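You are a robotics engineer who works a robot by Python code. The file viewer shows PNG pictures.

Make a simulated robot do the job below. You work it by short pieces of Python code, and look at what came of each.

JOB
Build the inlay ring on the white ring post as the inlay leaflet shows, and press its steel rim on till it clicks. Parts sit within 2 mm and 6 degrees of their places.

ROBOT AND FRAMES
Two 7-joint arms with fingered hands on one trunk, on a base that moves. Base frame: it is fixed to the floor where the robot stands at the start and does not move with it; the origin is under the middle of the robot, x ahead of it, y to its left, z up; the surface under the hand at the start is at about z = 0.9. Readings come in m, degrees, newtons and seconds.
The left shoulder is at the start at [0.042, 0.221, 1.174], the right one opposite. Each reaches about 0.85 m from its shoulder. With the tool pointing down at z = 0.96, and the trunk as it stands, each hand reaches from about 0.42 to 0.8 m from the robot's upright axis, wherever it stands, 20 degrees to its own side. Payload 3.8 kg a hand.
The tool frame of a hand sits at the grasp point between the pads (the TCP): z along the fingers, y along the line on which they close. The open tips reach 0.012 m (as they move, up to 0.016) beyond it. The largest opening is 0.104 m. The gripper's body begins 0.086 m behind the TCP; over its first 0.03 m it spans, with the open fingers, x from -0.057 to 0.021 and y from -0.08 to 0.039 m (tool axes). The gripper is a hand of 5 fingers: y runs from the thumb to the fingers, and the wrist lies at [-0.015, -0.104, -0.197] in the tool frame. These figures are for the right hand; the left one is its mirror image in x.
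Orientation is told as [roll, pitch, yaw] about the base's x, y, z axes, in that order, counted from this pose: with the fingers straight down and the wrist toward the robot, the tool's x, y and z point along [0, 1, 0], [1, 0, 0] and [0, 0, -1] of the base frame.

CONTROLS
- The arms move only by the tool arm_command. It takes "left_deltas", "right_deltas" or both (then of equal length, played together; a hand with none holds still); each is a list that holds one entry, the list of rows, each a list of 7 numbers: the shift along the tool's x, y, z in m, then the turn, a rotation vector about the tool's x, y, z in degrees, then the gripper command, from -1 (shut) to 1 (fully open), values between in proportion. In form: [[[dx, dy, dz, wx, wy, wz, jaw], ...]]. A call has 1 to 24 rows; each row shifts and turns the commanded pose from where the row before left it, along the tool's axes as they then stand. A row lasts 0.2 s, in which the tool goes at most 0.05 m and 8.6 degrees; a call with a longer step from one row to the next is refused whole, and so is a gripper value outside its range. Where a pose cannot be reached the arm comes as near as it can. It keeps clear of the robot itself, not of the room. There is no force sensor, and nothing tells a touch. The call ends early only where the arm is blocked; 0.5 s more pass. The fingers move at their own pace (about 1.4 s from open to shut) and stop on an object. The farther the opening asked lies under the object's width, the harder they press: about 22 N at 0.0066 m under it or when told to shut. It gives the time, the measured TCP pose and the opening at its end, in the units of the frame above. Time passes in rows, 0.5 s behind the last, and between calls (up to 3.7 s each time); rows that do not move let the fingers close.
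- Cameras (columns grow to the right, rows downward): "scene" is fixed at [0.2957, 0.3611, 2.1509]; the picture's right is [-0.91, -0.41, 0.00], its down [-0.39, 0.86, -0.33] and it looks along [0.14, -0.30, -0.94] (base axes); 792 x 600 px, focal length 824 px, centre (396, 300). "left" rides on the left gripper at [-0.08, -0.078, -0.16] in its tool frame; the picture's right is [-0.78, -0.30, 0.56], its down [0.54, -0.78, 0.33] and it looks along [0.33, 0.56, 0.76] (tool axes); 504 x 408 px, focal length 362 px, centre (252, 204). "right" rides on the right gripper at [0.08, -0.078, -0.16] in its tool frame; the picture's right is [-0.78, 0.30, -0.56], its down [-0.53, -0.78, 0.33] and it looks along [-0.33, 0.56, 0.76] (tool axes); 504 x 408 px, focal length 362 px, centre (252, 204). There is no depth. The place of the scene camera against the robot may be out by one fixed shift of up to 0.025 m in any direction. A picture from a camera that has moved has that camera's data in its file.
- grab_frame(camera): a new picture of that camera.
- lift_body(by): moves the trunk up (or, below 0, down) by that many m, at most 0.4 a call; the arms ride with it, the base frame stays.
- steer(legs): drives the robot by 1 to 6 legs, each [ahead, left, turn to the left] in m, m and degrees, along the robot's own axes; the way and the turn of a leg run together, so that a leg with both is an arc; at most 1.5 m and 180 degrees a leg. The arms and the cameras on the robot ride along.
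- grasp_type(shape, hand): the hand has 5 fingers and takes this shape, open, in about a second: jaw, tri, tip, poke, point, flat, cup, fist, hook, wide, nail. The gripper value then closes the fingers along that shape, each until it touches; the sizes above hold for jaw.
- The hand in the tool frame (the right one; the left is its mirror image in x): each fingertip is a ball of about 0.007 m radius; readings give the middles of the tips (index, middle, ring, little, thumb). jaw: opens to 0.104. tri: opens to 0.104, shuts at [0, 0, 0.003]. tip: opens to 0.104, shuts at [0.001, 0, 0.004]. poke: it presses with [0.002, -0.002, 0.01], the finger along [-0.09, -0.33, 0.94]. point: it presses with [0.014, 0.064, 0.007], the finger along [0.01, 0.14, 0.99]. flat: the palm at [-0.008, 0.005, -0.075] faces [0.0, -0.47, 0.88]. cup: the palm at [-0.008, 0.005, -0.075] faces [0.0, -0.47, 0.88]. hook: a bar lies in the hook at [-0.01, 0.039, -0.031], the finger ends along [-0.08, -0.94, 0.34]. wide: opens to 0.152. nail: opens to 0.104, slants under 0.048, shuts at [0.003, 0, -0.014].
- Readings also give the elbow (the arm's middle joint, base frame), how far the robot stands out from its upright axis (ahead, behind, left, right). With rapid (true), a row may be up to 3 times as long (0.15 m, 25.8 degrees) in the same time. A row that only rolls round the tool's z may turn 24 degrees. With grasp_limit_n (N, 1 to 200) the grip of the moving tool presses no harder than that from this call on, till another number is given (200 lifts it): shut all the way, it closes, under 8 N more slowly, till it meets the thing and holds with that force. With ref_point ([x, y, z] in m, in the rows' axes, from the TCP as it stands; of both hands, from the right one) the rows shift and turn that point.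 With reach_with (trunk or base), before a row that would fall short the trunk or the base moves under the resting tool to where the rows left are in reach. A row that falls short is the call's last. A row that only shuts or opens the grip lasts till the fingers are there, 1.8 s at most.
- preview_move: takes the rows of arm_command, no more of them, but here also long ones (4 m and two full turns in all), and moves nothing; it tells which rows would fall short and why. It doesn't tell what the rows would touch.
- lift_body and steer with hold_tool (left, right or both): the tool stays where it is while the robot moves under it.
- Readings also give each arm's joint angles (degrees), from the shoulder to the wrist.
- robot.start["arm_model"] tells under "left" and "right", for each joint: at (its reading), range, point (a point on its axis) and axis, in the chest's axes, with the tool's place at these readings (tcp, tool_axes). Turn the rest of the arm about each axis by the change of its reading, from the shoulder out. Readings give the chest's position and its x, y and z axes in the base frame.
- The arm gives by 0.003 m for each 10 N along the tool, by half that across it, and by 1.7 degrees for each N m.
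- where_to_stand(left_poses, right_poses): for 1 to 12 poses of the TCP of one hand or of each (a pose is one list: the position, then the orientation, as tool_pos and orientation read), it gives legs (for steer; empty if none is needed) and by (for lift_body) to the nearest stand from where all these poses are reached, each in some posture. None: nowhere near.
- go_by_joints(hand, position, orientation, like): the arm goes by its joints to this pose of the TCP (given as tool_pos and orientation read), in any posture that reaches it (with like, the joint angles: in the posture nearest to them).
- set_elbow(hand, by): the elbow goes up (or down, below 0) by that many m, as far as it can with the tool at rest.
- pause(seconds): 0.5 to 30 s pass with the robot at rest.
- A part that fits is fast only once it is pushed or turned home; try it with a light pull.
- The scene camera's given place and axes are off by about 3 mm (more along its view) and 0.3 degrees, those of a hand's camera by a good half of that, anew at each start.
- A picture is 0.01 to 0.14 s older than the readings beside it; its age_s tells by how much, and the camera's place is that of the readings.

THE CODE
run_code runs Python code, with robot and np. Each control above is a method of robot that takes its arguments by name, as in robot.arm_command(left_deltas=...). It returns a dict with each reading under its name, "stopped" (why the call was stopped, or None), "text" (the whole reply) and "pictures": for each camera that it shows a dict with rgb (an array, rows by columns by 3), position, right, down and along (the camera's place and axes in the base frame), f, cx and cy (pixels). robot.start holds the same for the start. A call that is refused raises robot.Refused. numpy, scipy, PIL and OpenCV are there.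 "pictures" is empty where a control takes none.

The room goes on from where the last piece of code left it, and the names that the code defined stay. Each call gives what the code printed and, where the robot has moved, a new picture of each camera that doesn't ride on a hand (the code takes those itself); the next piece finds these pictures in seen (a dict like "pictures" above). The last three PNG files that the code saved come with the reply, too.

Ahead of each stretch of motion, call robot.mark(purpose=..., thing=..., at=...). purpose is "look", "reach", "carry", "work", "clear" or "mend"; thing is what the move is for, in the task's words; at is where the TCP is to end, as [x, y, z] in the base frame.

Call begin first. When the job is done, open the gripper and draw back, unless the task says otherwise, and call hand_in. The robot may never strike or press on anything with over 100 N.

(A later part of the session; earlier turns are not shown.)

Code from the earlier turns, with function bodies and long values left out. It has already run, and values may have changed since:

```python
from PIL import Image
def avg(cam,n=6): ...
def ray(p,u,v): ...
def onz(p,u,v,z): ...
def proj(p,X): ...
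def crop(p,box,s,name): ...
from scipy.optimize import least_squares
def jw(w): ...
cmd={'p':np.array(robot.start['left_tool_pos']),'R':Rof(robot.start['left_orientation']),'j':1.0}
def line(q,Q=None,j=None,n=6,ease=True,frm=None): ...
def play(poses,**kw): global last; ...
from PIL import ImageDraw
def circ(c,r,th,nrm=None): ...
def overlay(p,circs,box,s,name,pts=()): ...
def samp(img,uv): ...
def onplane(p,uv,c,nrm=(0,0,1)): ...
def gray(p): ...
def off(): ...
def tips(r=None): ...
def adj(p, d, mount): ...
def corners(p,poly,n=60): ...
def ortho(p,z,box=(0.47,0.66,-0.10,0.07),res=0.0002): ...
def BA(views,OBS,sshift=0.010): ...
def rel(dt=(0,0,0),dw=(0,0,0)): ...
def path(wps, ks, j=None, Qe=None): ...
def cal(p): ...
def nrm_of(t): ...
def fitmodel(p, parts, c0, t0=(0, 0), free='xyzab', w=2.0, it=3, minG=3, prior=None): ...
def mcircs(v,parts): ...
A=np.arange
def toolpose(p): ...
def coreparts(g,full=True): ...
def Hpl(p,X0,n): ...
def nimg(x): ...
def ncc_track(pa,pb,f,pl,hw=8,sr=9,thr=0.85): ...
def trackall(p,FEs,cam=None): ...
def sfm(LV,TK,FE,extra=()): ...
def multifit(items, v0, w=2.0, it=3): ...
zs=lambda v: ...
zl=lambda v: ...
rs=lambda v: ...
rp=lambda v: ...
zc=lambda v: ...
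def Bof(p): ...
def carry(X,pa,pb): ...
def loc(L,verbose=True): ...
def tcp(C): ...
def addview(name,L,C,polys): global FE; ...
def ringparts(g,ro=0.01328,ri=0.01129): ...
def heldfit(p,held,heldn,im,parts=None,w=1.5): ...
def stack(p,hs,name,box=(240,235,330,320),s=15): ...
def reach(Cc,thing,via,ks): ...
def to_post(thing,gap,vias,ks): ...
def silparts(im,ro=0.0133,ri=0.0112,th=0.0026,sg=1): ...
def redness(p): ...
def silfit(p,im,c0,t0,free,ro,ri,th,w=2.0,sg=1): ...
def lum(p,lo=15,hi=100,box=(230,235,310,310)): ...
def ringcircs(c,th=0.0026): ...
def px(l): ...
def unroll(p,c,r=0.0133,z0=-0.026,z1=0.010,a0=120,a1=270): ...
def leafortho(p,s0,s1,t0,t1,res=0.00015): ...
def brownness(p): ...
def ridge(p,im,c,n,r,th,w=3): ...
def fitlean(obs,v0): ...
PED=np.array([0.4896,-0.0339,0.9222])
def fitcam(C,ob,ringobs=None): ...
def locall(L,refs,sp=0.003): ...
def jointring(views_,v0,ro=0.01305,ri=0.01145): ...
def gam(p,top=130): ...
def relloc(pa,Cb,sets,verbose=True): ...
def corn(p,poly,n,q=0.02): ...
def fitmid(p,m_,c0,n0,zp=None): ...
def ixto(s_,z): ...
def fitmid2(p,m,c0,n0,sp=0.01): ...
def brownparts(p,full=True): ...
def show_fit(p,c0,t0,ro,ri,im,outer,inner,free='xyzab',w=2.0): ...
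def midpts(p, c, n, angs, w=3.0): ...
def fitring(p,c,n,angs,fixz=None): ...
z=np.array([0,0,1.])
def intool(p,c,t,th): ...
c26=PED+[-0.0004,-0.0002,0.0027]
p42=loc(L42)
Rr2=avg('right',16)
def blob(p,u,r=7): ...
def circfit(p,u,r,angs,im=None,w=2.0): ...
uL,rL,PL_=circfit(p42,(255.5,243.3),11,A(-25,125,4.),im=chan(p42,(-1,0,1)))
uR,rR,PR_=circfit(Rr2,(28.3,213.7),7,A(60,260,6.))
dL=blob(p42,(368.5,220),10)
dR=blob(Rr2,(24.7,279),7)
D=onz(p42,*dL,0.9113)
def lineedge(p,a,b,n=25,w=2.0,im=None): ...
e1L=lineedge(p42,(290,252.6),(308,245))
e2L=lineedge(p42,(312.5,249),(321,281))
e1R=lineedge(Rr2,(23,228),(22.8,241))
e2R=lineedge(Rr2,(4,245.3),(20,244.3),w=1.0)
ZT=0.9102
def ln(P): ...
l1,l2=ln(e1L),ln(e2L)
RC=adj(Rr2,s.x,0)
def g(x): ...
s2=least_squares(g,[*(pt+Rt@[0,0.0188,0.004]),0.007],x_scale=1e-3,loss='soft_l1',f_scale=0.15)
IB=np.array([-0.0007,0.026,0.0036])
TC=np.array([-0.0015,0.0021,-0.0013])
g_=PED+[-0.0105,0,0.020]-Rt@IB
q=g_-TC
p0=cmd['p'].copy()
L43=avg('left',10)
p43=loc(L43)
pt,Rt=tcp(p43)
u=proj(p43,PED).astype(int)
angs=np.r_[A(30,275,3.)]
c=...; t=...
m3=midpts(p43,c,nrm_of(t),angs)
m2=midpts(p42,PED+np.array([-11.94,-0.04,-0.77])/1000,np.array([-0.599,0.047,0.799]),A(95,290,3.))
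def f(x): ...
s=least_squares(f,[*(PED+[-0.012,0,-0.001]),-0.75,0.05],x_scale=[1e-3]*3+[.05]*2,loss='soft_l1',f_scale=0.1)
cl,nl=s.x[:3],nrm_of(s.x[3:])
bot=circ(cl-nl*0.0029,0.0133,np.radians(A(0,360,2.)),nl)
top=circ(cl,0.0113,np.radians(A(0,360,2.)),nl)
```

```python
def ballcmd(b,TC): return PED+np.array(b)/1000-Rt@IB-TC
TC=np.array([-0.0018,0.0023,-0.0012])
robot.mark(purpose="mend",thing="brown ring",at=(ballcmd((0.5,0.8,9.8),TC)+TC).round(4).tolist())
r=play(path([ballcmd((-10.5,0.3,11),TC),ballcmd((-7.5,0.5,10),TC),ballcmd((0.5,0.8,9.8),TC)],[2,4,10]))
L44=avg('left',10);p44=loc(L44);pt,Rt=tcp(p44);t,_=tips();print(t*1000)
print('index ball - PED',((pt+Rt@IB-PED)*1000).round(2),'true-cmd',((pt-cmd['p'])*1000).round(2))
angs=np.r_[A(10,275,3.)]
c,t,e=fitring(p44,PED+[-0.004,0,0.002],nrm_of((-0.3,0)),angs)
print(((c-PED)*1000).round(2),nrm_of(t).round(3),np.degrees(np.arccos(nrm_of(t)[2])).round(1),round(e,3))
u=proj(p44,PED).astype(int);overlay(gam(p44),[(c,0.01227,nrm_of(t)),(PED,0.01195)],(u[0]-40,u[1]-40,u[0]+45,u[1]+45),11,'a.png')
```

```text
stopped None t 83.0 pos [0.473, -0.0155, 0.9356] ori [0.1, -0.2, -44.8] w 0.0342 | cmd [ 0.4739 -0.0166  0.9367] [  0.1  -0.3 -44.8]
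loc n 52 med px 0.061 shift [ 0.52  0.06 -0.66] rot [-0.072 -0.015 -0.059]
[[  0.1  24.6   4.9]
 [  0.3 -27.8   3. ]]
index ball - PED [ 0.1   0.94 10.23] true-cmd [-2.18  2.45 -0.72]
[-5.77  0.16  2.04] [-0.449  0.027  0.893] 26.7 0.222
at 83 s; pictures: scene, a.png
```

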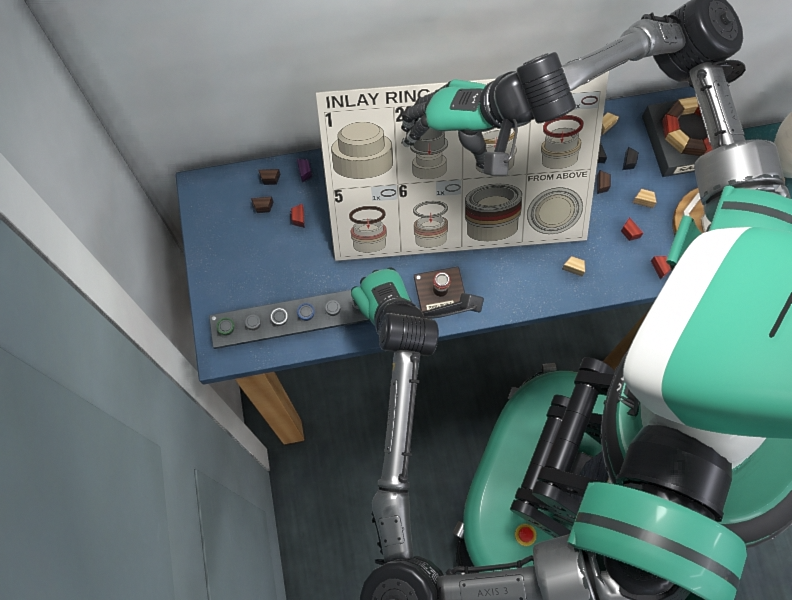

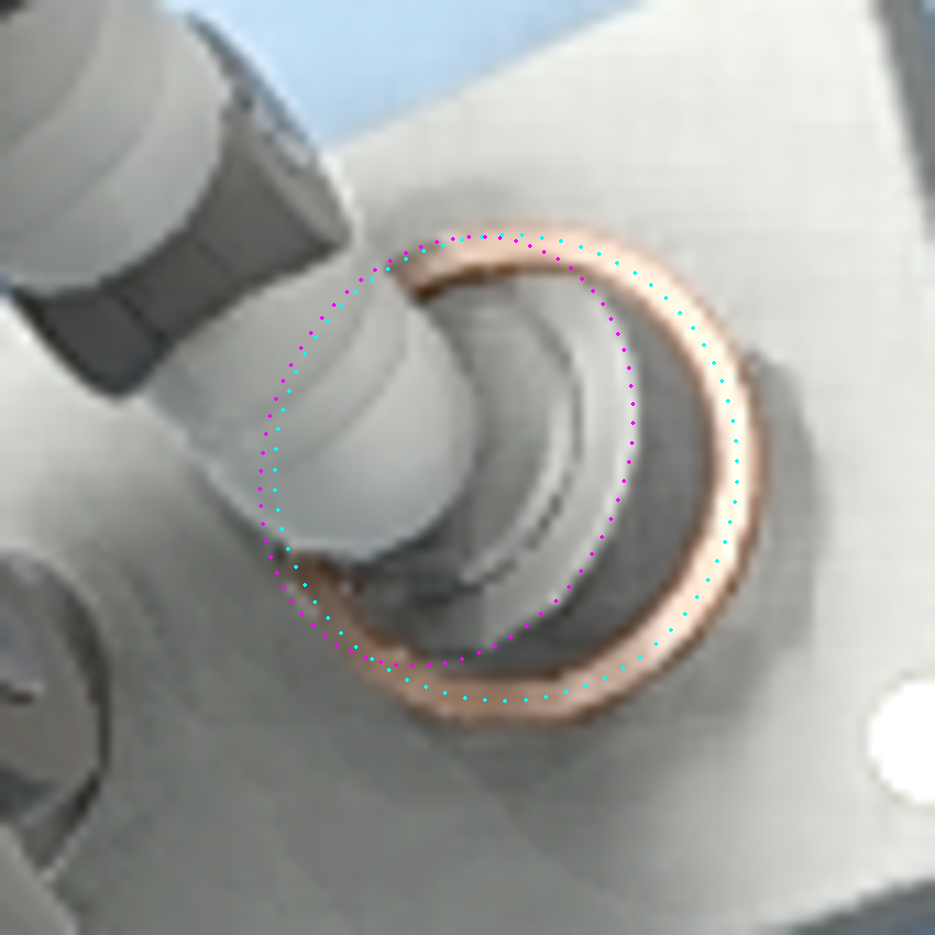

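```python
ims=[]
for nm in ['p36','p39','p43','p44','p35','p34']:
    p=globals()[nm]
    crop(gam(p),(215,200,275,260),8,'t.png');im=Image.open('t.png');d=ImageDraw.Draw(im)
    for k in range(0,480,80): d.line([k,0,k,480],fill='yellow');d.line([0,k,480,k],fill='yellow')
    ims.append(np.array(im))
Image.fromarray(np.vstack([np.hstack(ims[:3]),np.hstack(ims[3:])])).save('a.png')
L44b=avg('left',10);p44b=loc(L44b)
crop(gam(p44b),(u[0]-40,u[1]-40,u[0]+45,u[1]+45),11,'b.png')
```

```text
loc n 51 med px 0.063 shift [ 0.57  0.17 -0.72] rot [-0.05  -0.002 -0.072]
at 83 s; pictures: t.png, a.png, b.png
```

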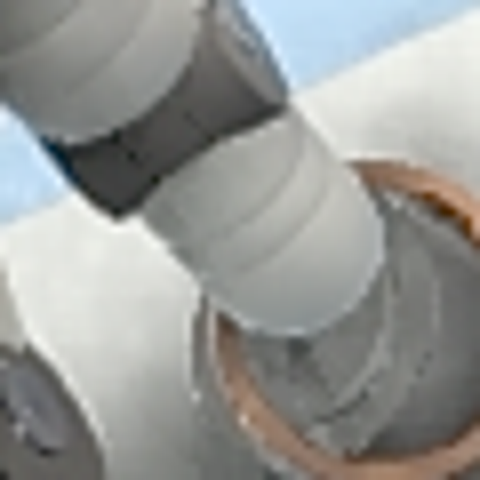

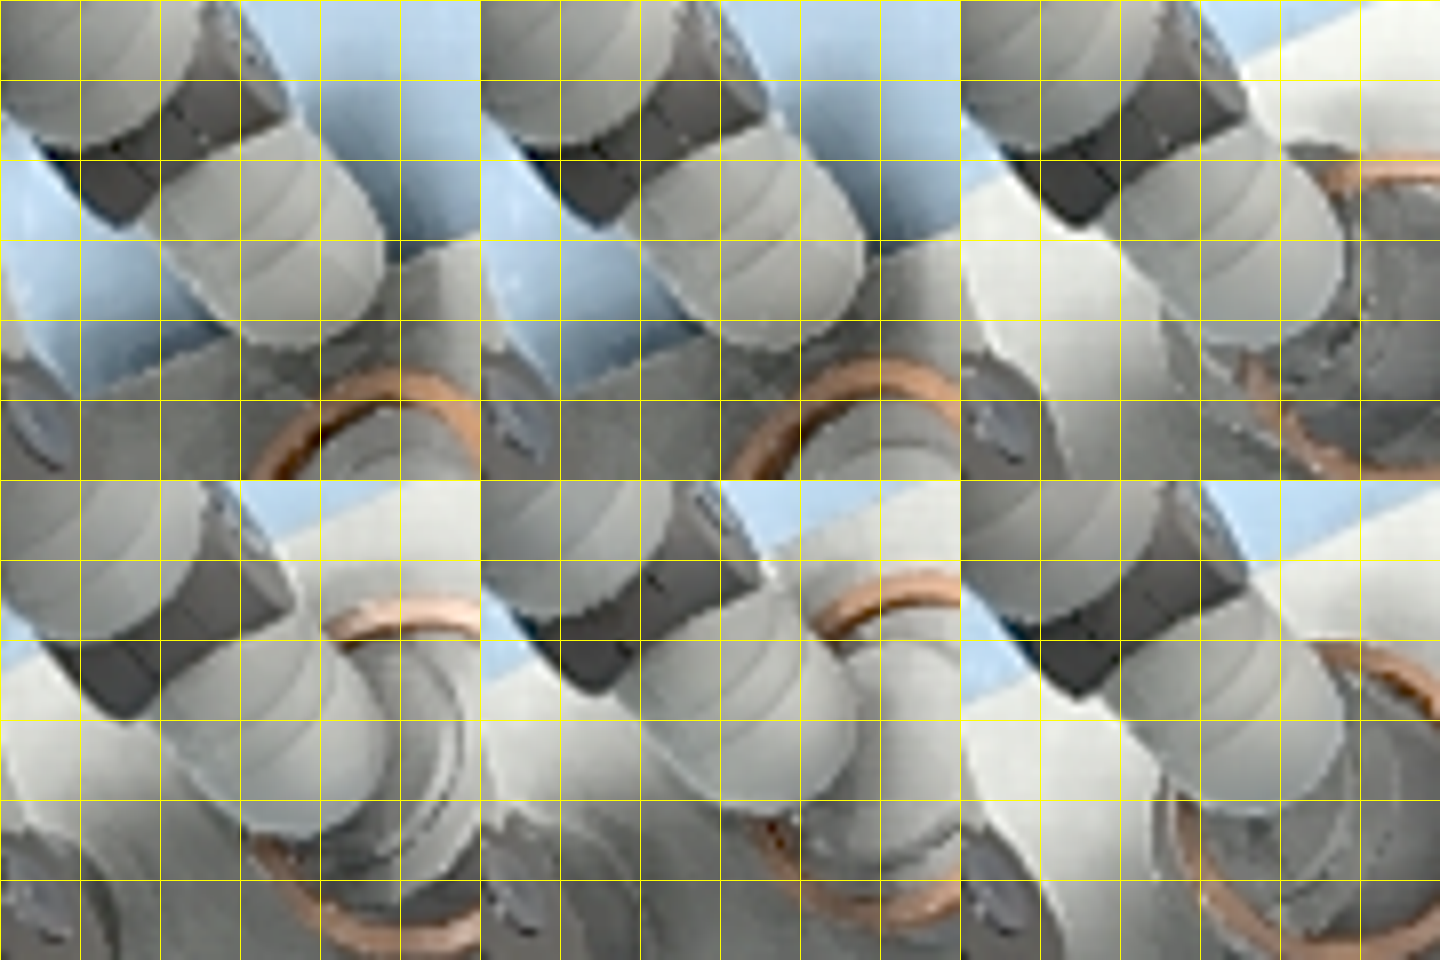

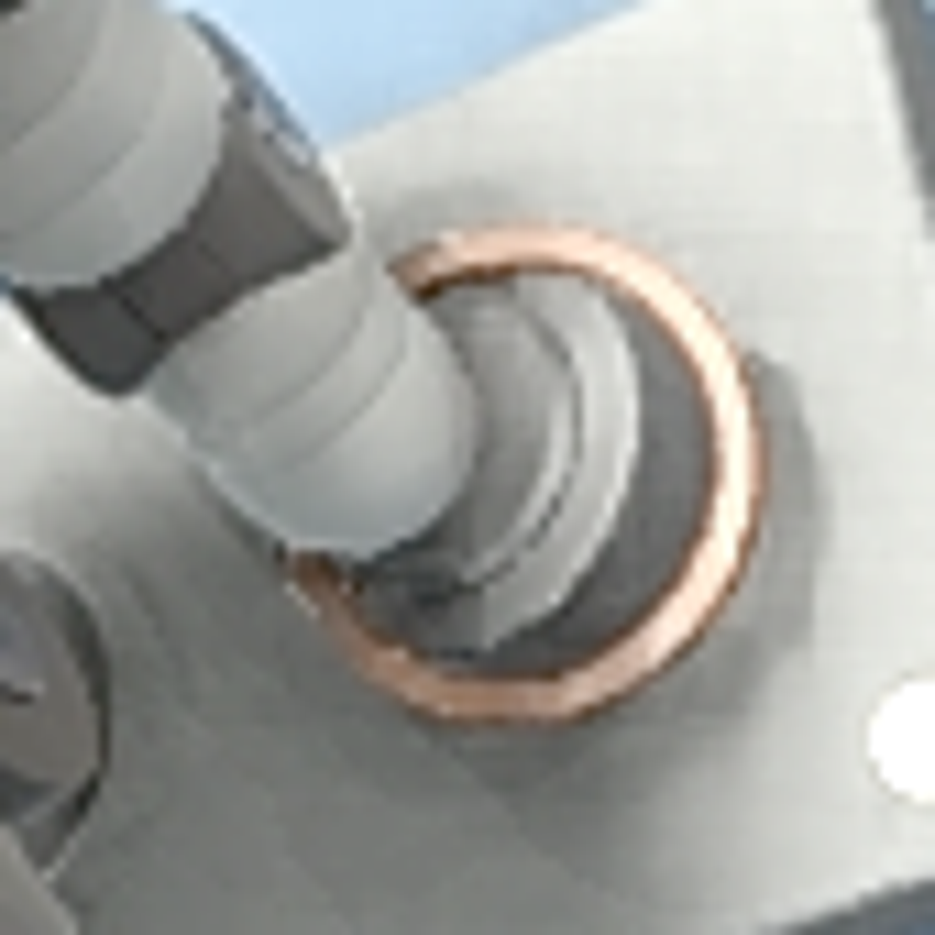

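```python
q=rel(dw=(0.0003,0,-0.0013))
r=play(line(q,n=3))
def lookring(c0,t0,angs=np.r_[A(10,275,3.)]):
    L=avg('left',10);p=loc(L);pt,Rt=tcp(p);t,_=tips();print(t*1000)
    print('index ball - PED',((pt+Rt@IB-PED)*1000).round(2),'true-cmd',((pt-cmd['p'])*1000).round(2))
    c,t,e=fitring(p,PED+np.array(c0)/1000,nrm_of(t0),angs)
    print('ring top centre',((c-PED)*1000).round(2),nrm_of(t).round(3),np.degrees(np.arccos(nrm_of(t)[2])).round(1),round(e,3))
    u=proj(p,PED).astype(int);overlay(gam(p),[(c,0.01227,nrm_of(t)),(PED,0.01195)],(u[0]-40,u[1]-40,u[0]+45,u[1]+45),11,'a.png')
    return L,p,c,t
L45,p45,c,t=lookring((-4.5,0,2.3),(-0.38,0))
```

```text
stopped None t 84.5 pos [0.4727, -0.0155, 0.9355] ori [0.1, -0.2, -44.8] w 0.0366 | cmd [ 0.4742 -0.0166  0.9354] [  0.1  -0.3 -44.8]
loc n 54 med px 0.063 shift [-0.32 -0.89 -0.04] rot [-0.017 -0.08   0.01 ]
[[ -0.8  25.5   4.9]
 [  0.3 -27.8   3. ]]
index ball - PED [0.77 0.02 9.75] true-cmd [-1.79  1.57  0.03]
ring top centre [-4.97  0.4   0.74] [-0.255  0.055  0.965] 15.1 0.151
at 85 s; pictures: scene, a.png
```

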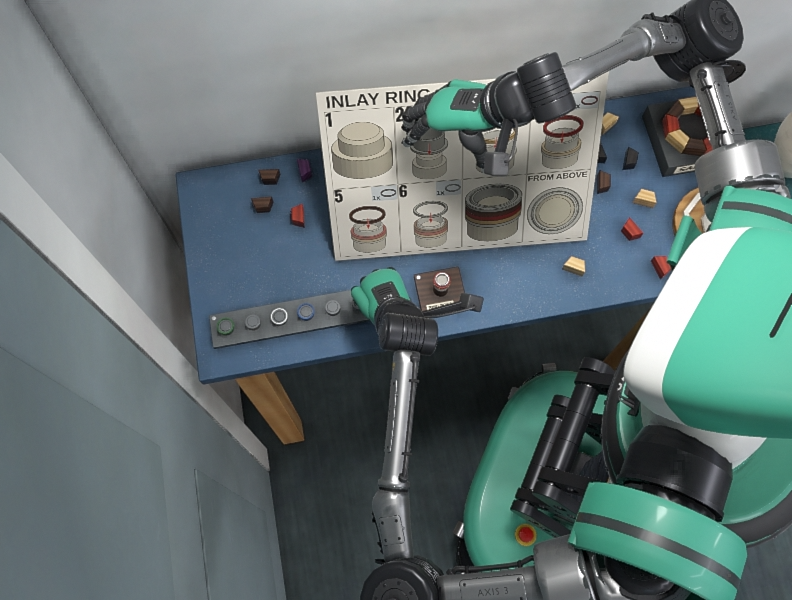

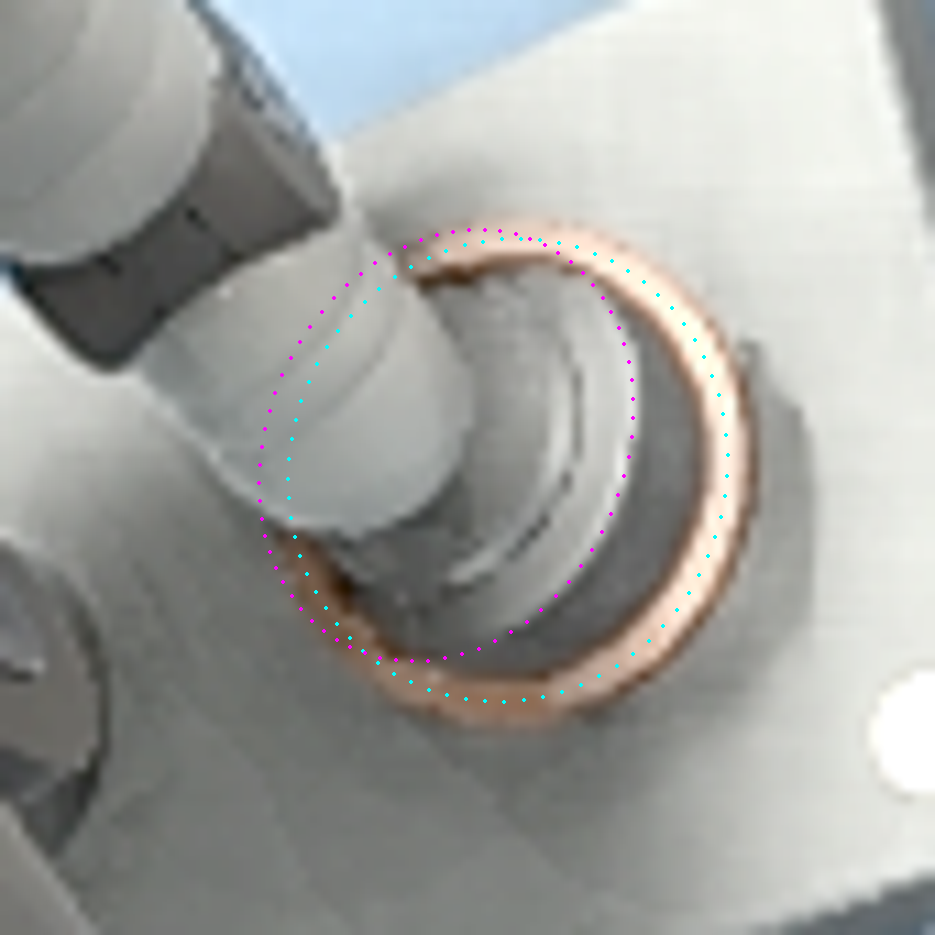

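```python
ims=[]
for nm in ['p43','p44','p45']:
    p=globals()[nm]
    crop(gam(p),(215,200,295,280),6,'t.png');im=Image.open('t.png');d=ImageDraw.Draw(im)
    for k in range(0,480,60): d.line([k,0,k,480],fill='yellow');d.line([0,k,480,k],fill='yellow')
    ims.append(np.array(im))
Image.fromarray(np.hstack(ims)).save('a.png')
def clear_ped(c,n,ri=0.0118):
    b=circ(c-n*0.0029,ri,np.radians(A(0,360,1.)),n)-PED
    rr=np.hypot(b[:,0],b[:,1])-0.01195
    return np.maximum(rr,b[:,2]).min()
def fitrest(p,c,t,angs):
    c=np.array(c)
    for it in range(3):
        m=midpts(p,c,nrm_of(t),angs)
        def f(x):
            nn=nrm_of(x[3:]);return np.r_[(np.linalg.norm(onplane(p,m,x[:3],nn)-x[:3],axis=1)-0.01227)*1000,clear_ped(x[:3],nn)*1e4]
        s=least_squares(f,[*c,*t],x_scale=[1e-3]*3+[.05]*2,loss='soft_l1',f_scale=0.1);c,t=s.x[:3],s.x[3:]
    return c,t,np.sqrt(np.mean(s.fun**2))
for nm in ['p44b','p45']:
    for t0 in [(-0.3,0),(-0.55,0)]:
        c,t,e=fitrest(globals()[nm],PED+[-0.0055,0,0.002],t0,np.r_[A(30,265,3.)]);n=nrm_of(t)
        top=circ(c,0.0113,np.radians(A(0,360,2.)),n)
        print(nm,((c-PED)*1000).round(2),n.round(3),np.degrees(np.arccos(n[2])).round(1),round(e,3),'far',((top[top[:,2].argmax()]-PED)*1000).round(1))
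Rr3=avg('right',12);crop(gam(Rr3),(0,170,70,260),10,'b.png')
```

```text
p44b [-5.96  0.2   2.02] [-0.355  0.023  0.935] 20.8 0.222 far [ 4.6 -0.6  6. ]
p44b [-6.    0.21  2.07] [-0.353  0.027  0.935] 20.7 0.218 far [ 4.5 -0.6  6.1]
p45 [-5.96  0.56  2.1 ] [-0.226  0.025  0.974] 13.1 0.237 far [ 5.  -0.6  4.7]
p45 [-6.55  0.53  3.19] [-0.243  0.103  0.965] 15.3 0.167 far [ 3.5 -3.7  6.2]
at 85 s; pictures: t.png, a.png, b.png
```

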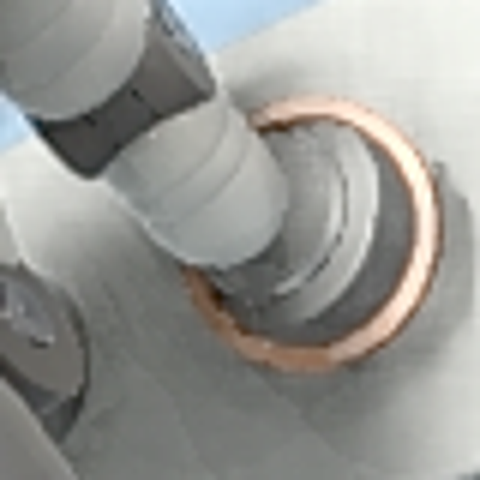

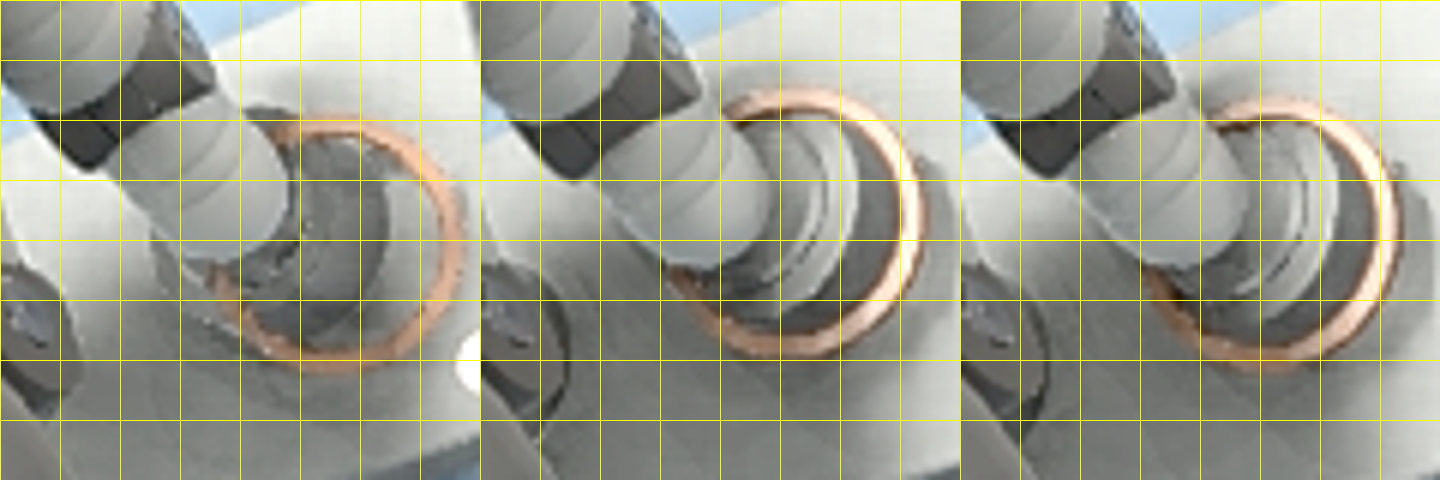

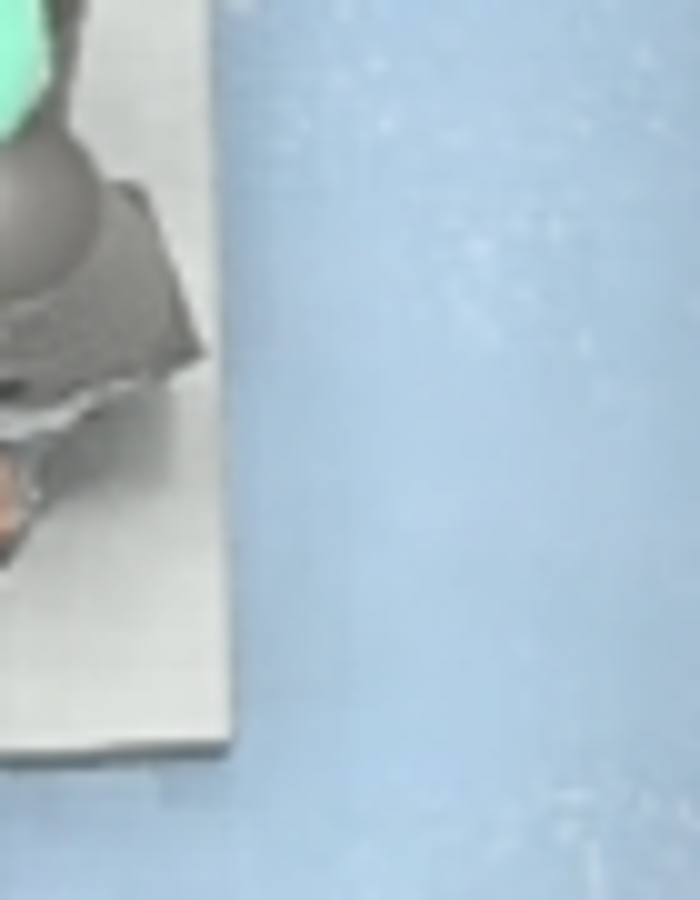

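```python
ims=[];ims2=[]
for nm in ['p31','p33','p29']:
    p=globals()[nm];u=proj(p,PED).astype(int);box=(u[0]-20,u[1]-26,u[0]+22,u[1]+26)
    g=gray(p)[box[1]:box[3],box[0]:box[2]];q=lum(p,np.percentile(g,8),np.percentile(g,97))
    crop(q,box,12,'t.png');ims.append(np.array(Image.open('t.png')))
    overlay(q,[(PED,0.01195),(PED,0.0084),(PED+[0,0,0.001],0.0084),(PED+[0,0,0.0025],0.0075)],box,12,'t.png');ims2.append(np.array(Image.open('t.png')))
Image.fromarray(np.vstack([np.hstack(ims),np.hstack(ims2)])).save('a.png')
```

```text
at 85 s; pictures: t.png, a.png
```

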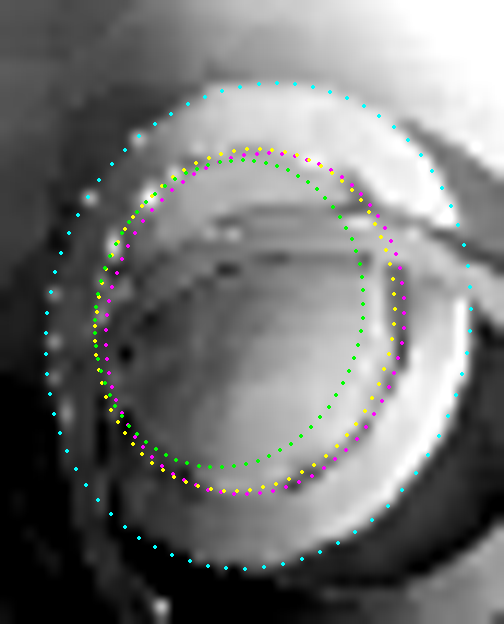

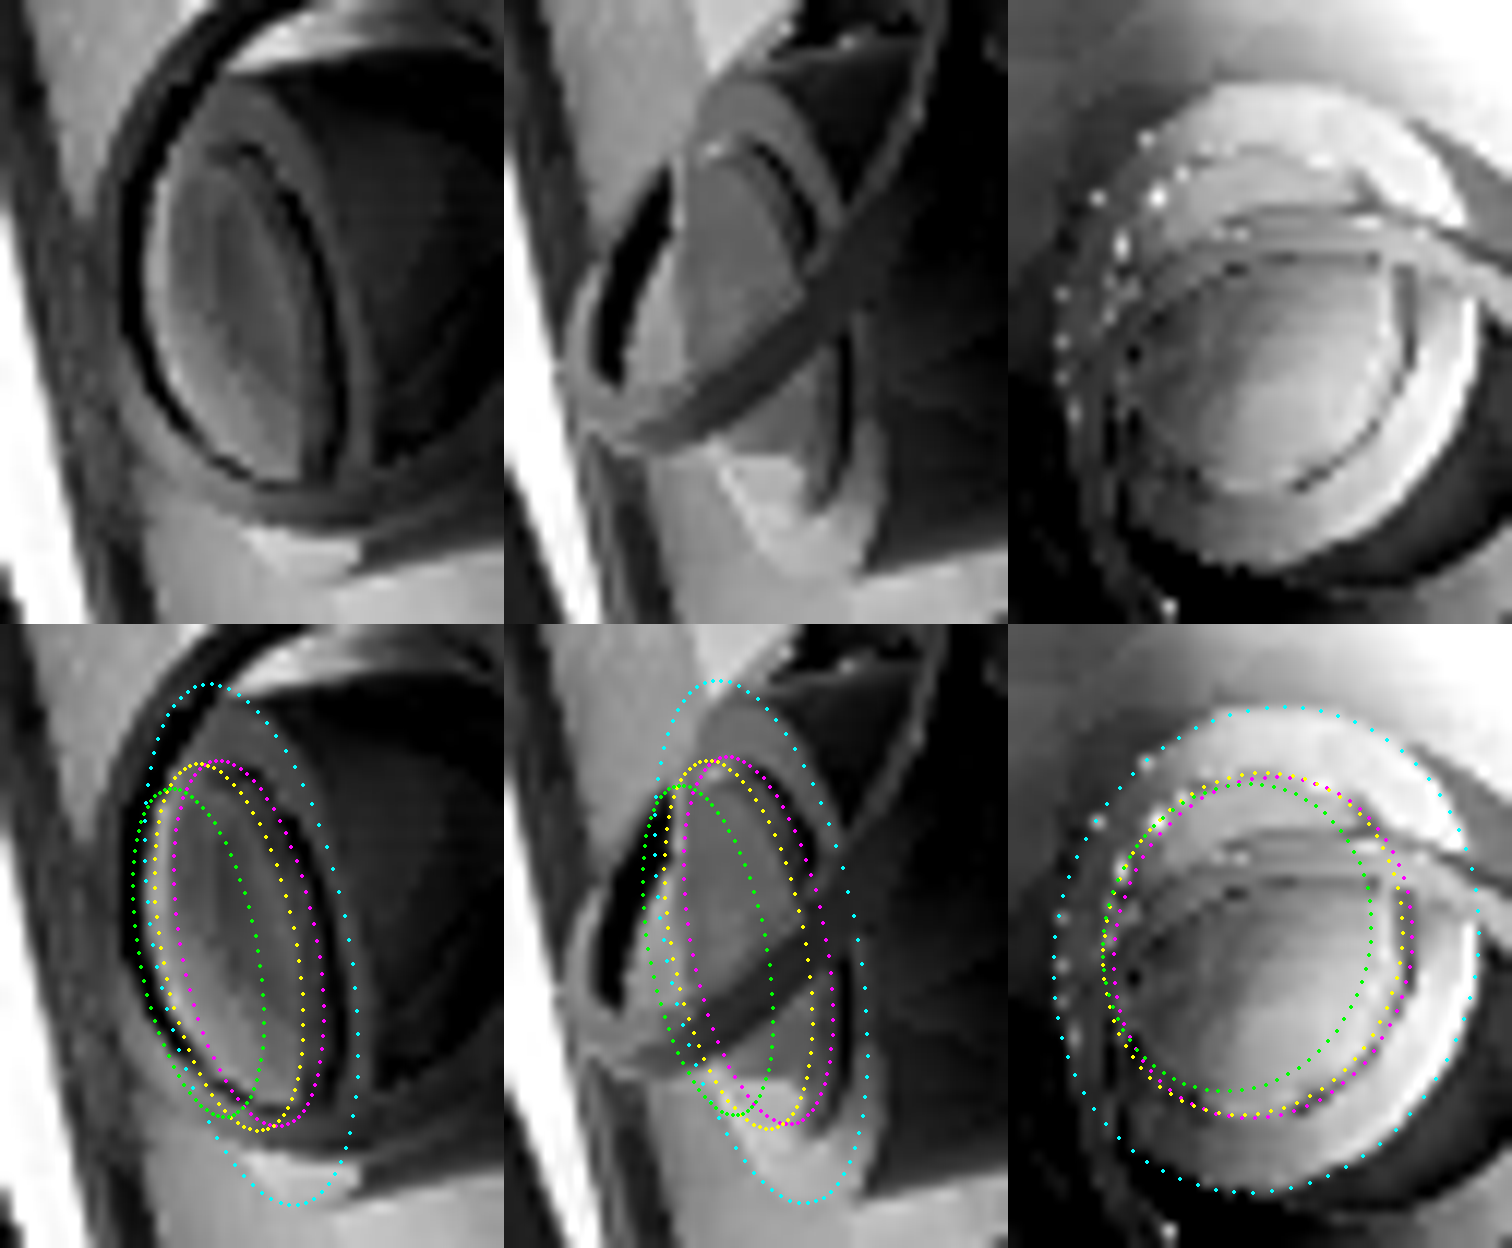

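```python
p0=cmd['p'].copy()
r=play(path([p0+[0.0008,0.0002,0.0008],p0+[0.0032,0.0006,0.0008]],[1,5]))
L46,p46,c,t=lookring((-2.8,0,2.6),(-0.15,0),np.r_[A(30,265,3.)])
u=proj(p46,PED).astype(int);crop(gam(p46),(u[0]-40,u[1]-40,u[0]+45,u[1]+45),11,'b.png')
```

```text
stopped None t 85.9 pos [0.4739, -0.0158, 0.935] ori [0.1, -0.1, -44.9] w 0.0376 | cmd [ 0.4774 -0.016   0.9362] [  0.1  -0.3 -44.8]
loc n 54 med px 0.065 shift [ 0.32 -0.5   0.81] rot [-0.008 -0.014  0.032]
[[ -0.8  25.5   4.9]
 [  0.3 -27.8   3. ]]
index ball - PED [3.17 0.76 9.78] true-cmd [-2.59  1.7  -0.71]
ring top centre [-3.17  0.4   1.69] [-0.199  0.047  0.979] 11.8 0.255
at 86 s; pictures: scene, a.png, b.png
```

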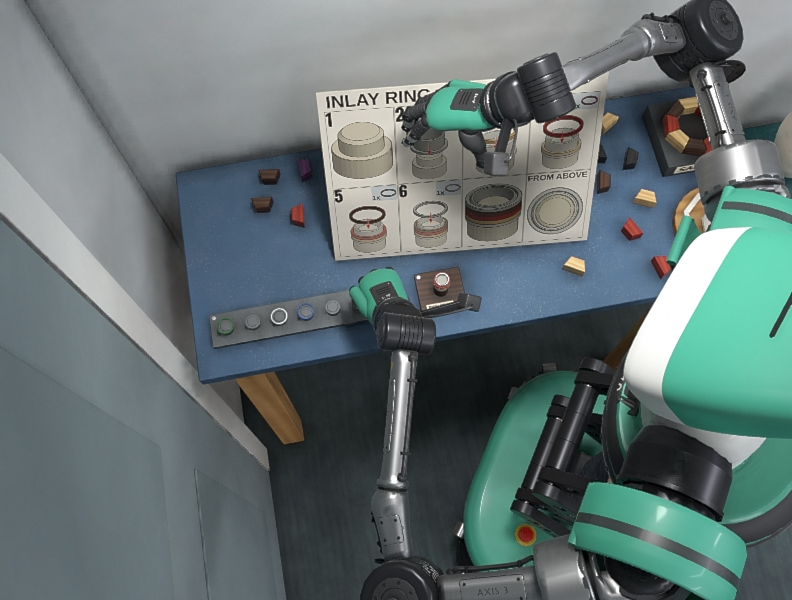

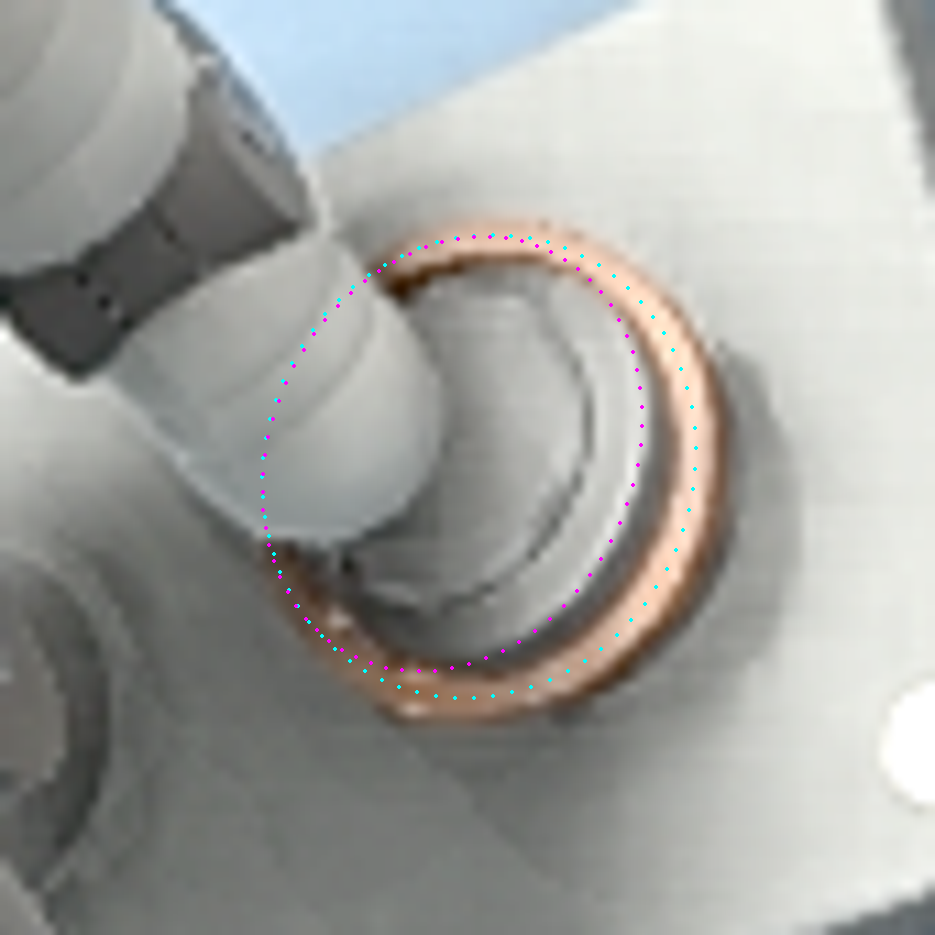

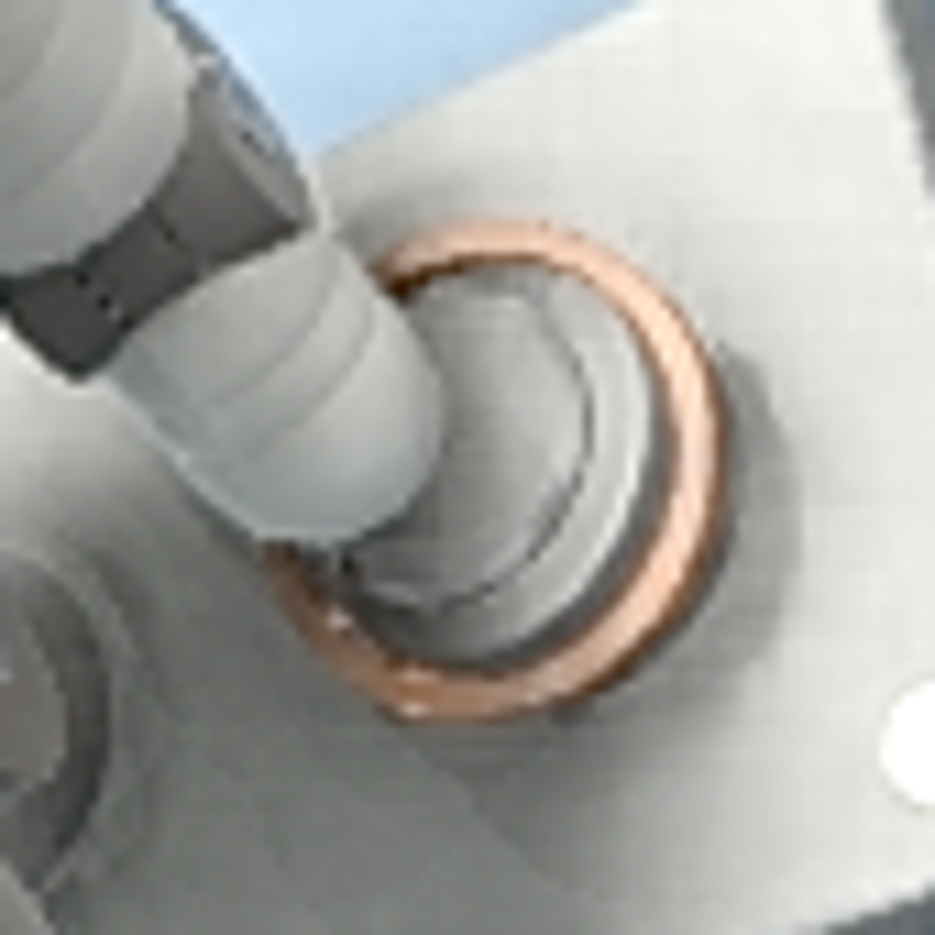

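```python
r=play(line(rel(dw=(0.0020,0.0002,0.0002)),n=4))
L47,p47,c,t=lookring((-1.2,0,2.6),(-0.05,0),np.r_[A(40,265,3.)])
u=proj(p47,PED).astype(int);overlay(gam(p47),[(c26,0.01227)],(u[0]-40,u[1]-40,u[0]+45,u[1]+45),11,'b.png')
```

```text
stopped None t 87.5 pos [0.4756, -0.0147, 0.9347] ori [0.1, -0.1, -44.7] w 0.04 | cmd [ 0.4794 -0.0158  0.9364] [  0.1  -0.3 -44.8]
loc n 51 med px 0.066 shift [-0.05 -0.35 -0.41] rot [-0.026  0.005 -0.091]
[[  0.6  26.7   3.4]
 [  0.3 -27.8   3. ]]
index ball - PED [5.18 1.82 9.3 ] true-cmd [-2.6   2.54 -1.37]
ring top centre [-0.19  0.97  1.48] [ 0.032 -0.006  0.999] 1.9 0.114
at 87 s; pictures: scene, a.png, b.png
```

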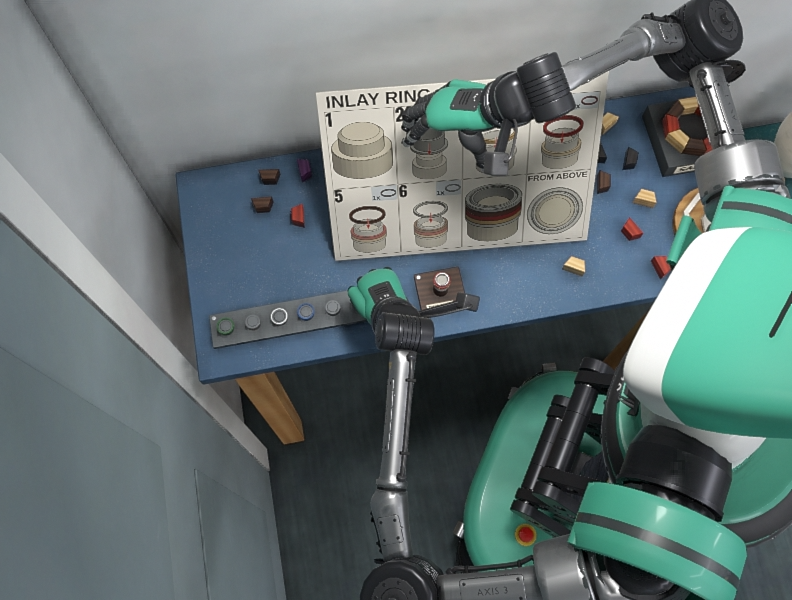

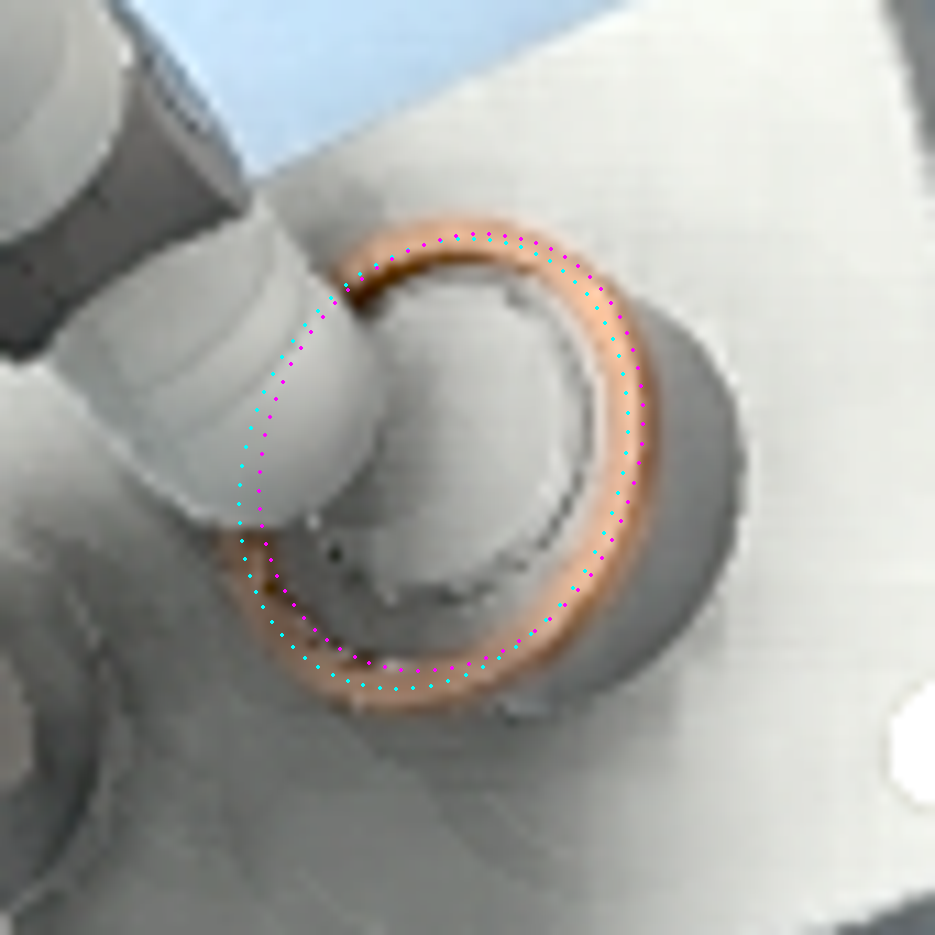

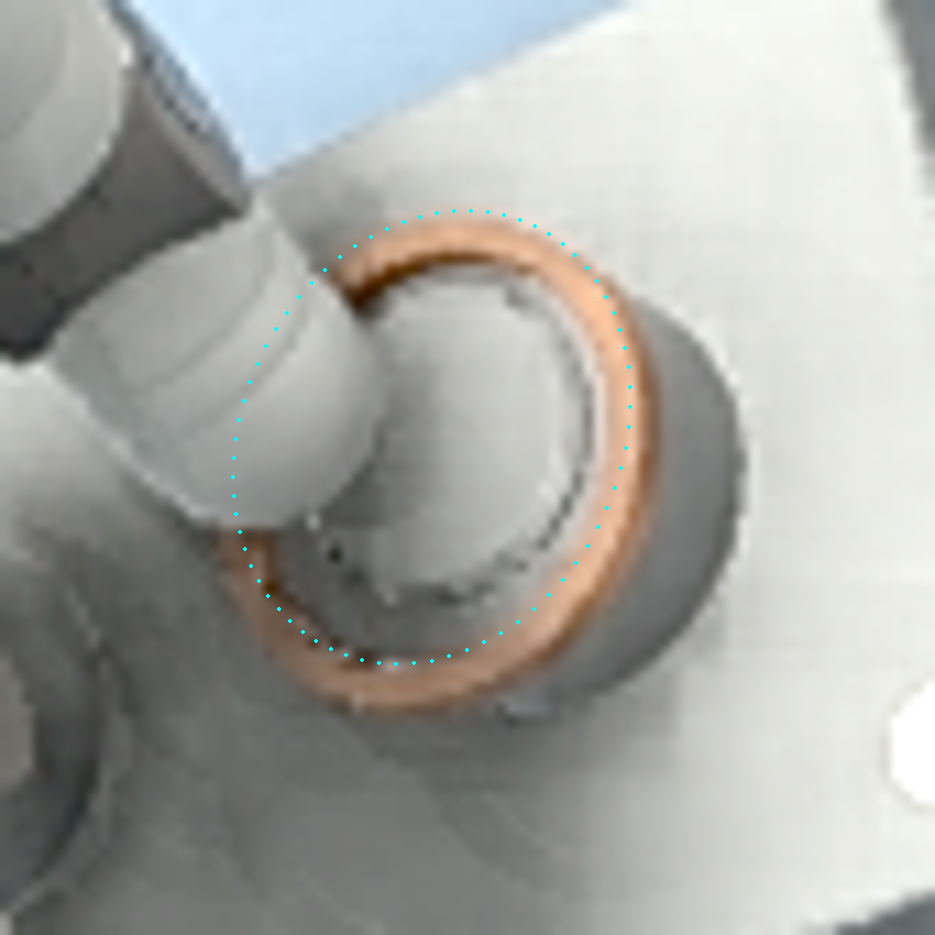

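```python
TC=np.array([-0.0020,0.0023,-0.0015])
g_=np.array([0.4903,-0.0334,0.92815]);q=g_-TC;p0=cmd['p'].copy()
robot.mark(purpose="reach",thing="brown ring",at=g_.round(4).tolist())
r=play(path([p0+[-0.0004,0,0.006],q+[-0.001,0.001,0.011],q],[2,5,8]))
def lookflat(P_,th,c0=(0,0),angs=A(0,360,3.)):
    L=avg('left',10);p=loc(L);pt,Rt=tcp(p);t,_=tips();print(t*1000,'true-cmd',((pt-cmd['p'])*1000).round(2))
    for fz in [None,P_[2]+th-0.0002]:
        c,t,e=fitring(p,P_+[c0[0],c0[1],th],z,angs,fz)
        print(fz is not None,((c-P_)*1000).round(2),np.degrees(t).round(1),round(e,3),intool(p,c,t,th))
    u=proj(p,P_).astype(int);overlay(gam(p),[(c,0.01227,nrm_of(t))],(u[0]-40,u[1]-45,u[0]+45,u[1]+45),10,'a.png')
    return L,p,c,t
L48,p48,c,t=lookflat(PED,0.0029,(-0.0009,0.001))
pt,Rt=tcp(p48);print('pedestal centre in tool',(Rt.T@(c26-pt)*1000).round(2))
```

```text
stopped None t 89.6 pos [0.4901, -0.0344, 0.9266] ori [0.1, 0.0, -44.6] w 0.0377 | cmd [ 0.4923 -0.0357  0.9296] [  0.1  -0.3 -44.8]
loc n 53 med px 0.063 shift [-0.71  0.07  0.57] rot [-0.007  0.025 -0.053]
[[ -0.3  25.7   3.6]
 [  0.3 -27.8   3. ]] true-cmd [-1.58  2.68 -2.25]
False [-0.63  0.96  2.  ] [ 0.1 -0.1] 0.144 ('mid in tool', array([-1.17, -1.3 ,  4.65]), 'tilt x,y', array([0. , 0.1]))
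True [-1.09  0.96  2.7 ] [ 0.5 -0.1] 0.15 ('mid in tool', array([-1.51, -1.63,  3.95]), 'tilt x,y', array([0.3, 0.5]))
pedestal centre in tool [-1.84 -0.32  2.5 ]
at 90 s; pictures: scene, a.png
```

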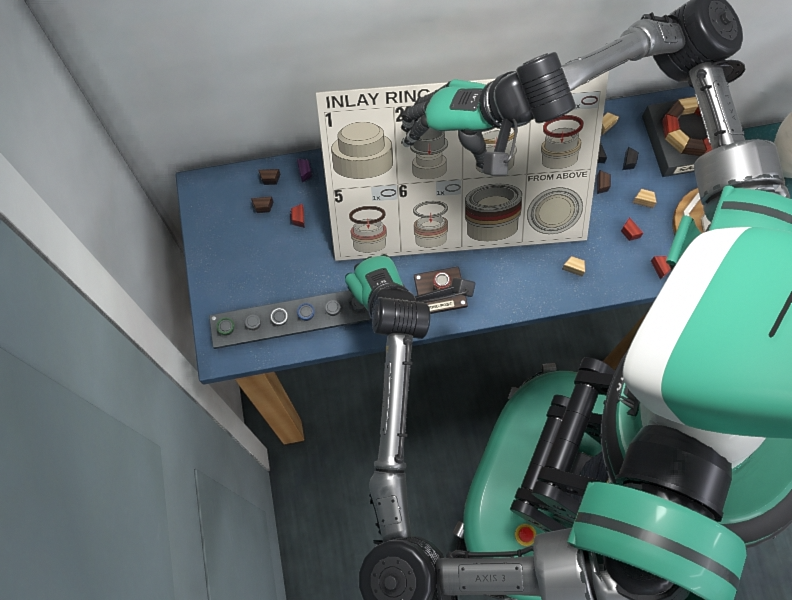

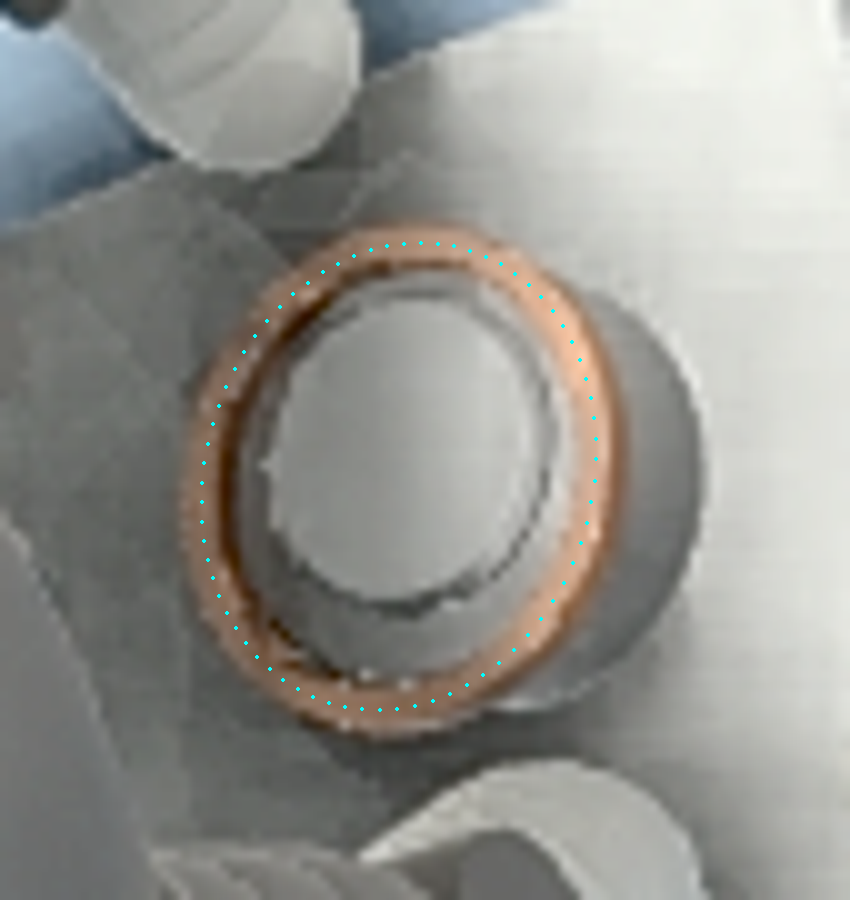

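```python
r=play(line(rel(dt=(-0.0006,0.0001,-0.0005)),j=jw(0.032),n=2))
L49,p49,c,t=lookflat(PED,0.0029,(-0.0009,0.001),np.r_[A(-20,100,3.),A(150,300,3.)])
pt,Rt=tcp(p49);print('pedestal centre in tool',(Rt.T@(c26-pt)*1000).round(2))
```

```text
stopped None t 90.5 pos [0.4901, -0.0345, 0.9269] ori [0.1, 0.0, -44.7] w 0.0327 | cmd [ 0.4919 -0.0362  0.9301] [  0.1  -0.3 -44.8]
loc n 53 med px 0.064 shift [-0.73  0.15  0.55] rot [-0.001  0.024 -0.058]
[[ -0.7  22.2   4.4]
 [  0.4 -22.6   2.9]] true-cmd [-1.23  3.06 -2.38]
False [-0.57  0.27  2.82] [0.3 0. ] 0.082 ('mid in tool', array([-1.54, -0.86,  4.2 ]), 'tilt x,y', array([0.3, 0.3]))
True [-0.49  0.27  2.7 ] [ 0.2 -0. ] 0.082 ('mid in tool', array([-1.48, -0.8 ,  4.32]), 'tilt x,y', array([0.2, 0.2]))
pedestal centre in tool [-1.75 -0.4   2.87]
at 90 s; pictures: scene, a.png
```

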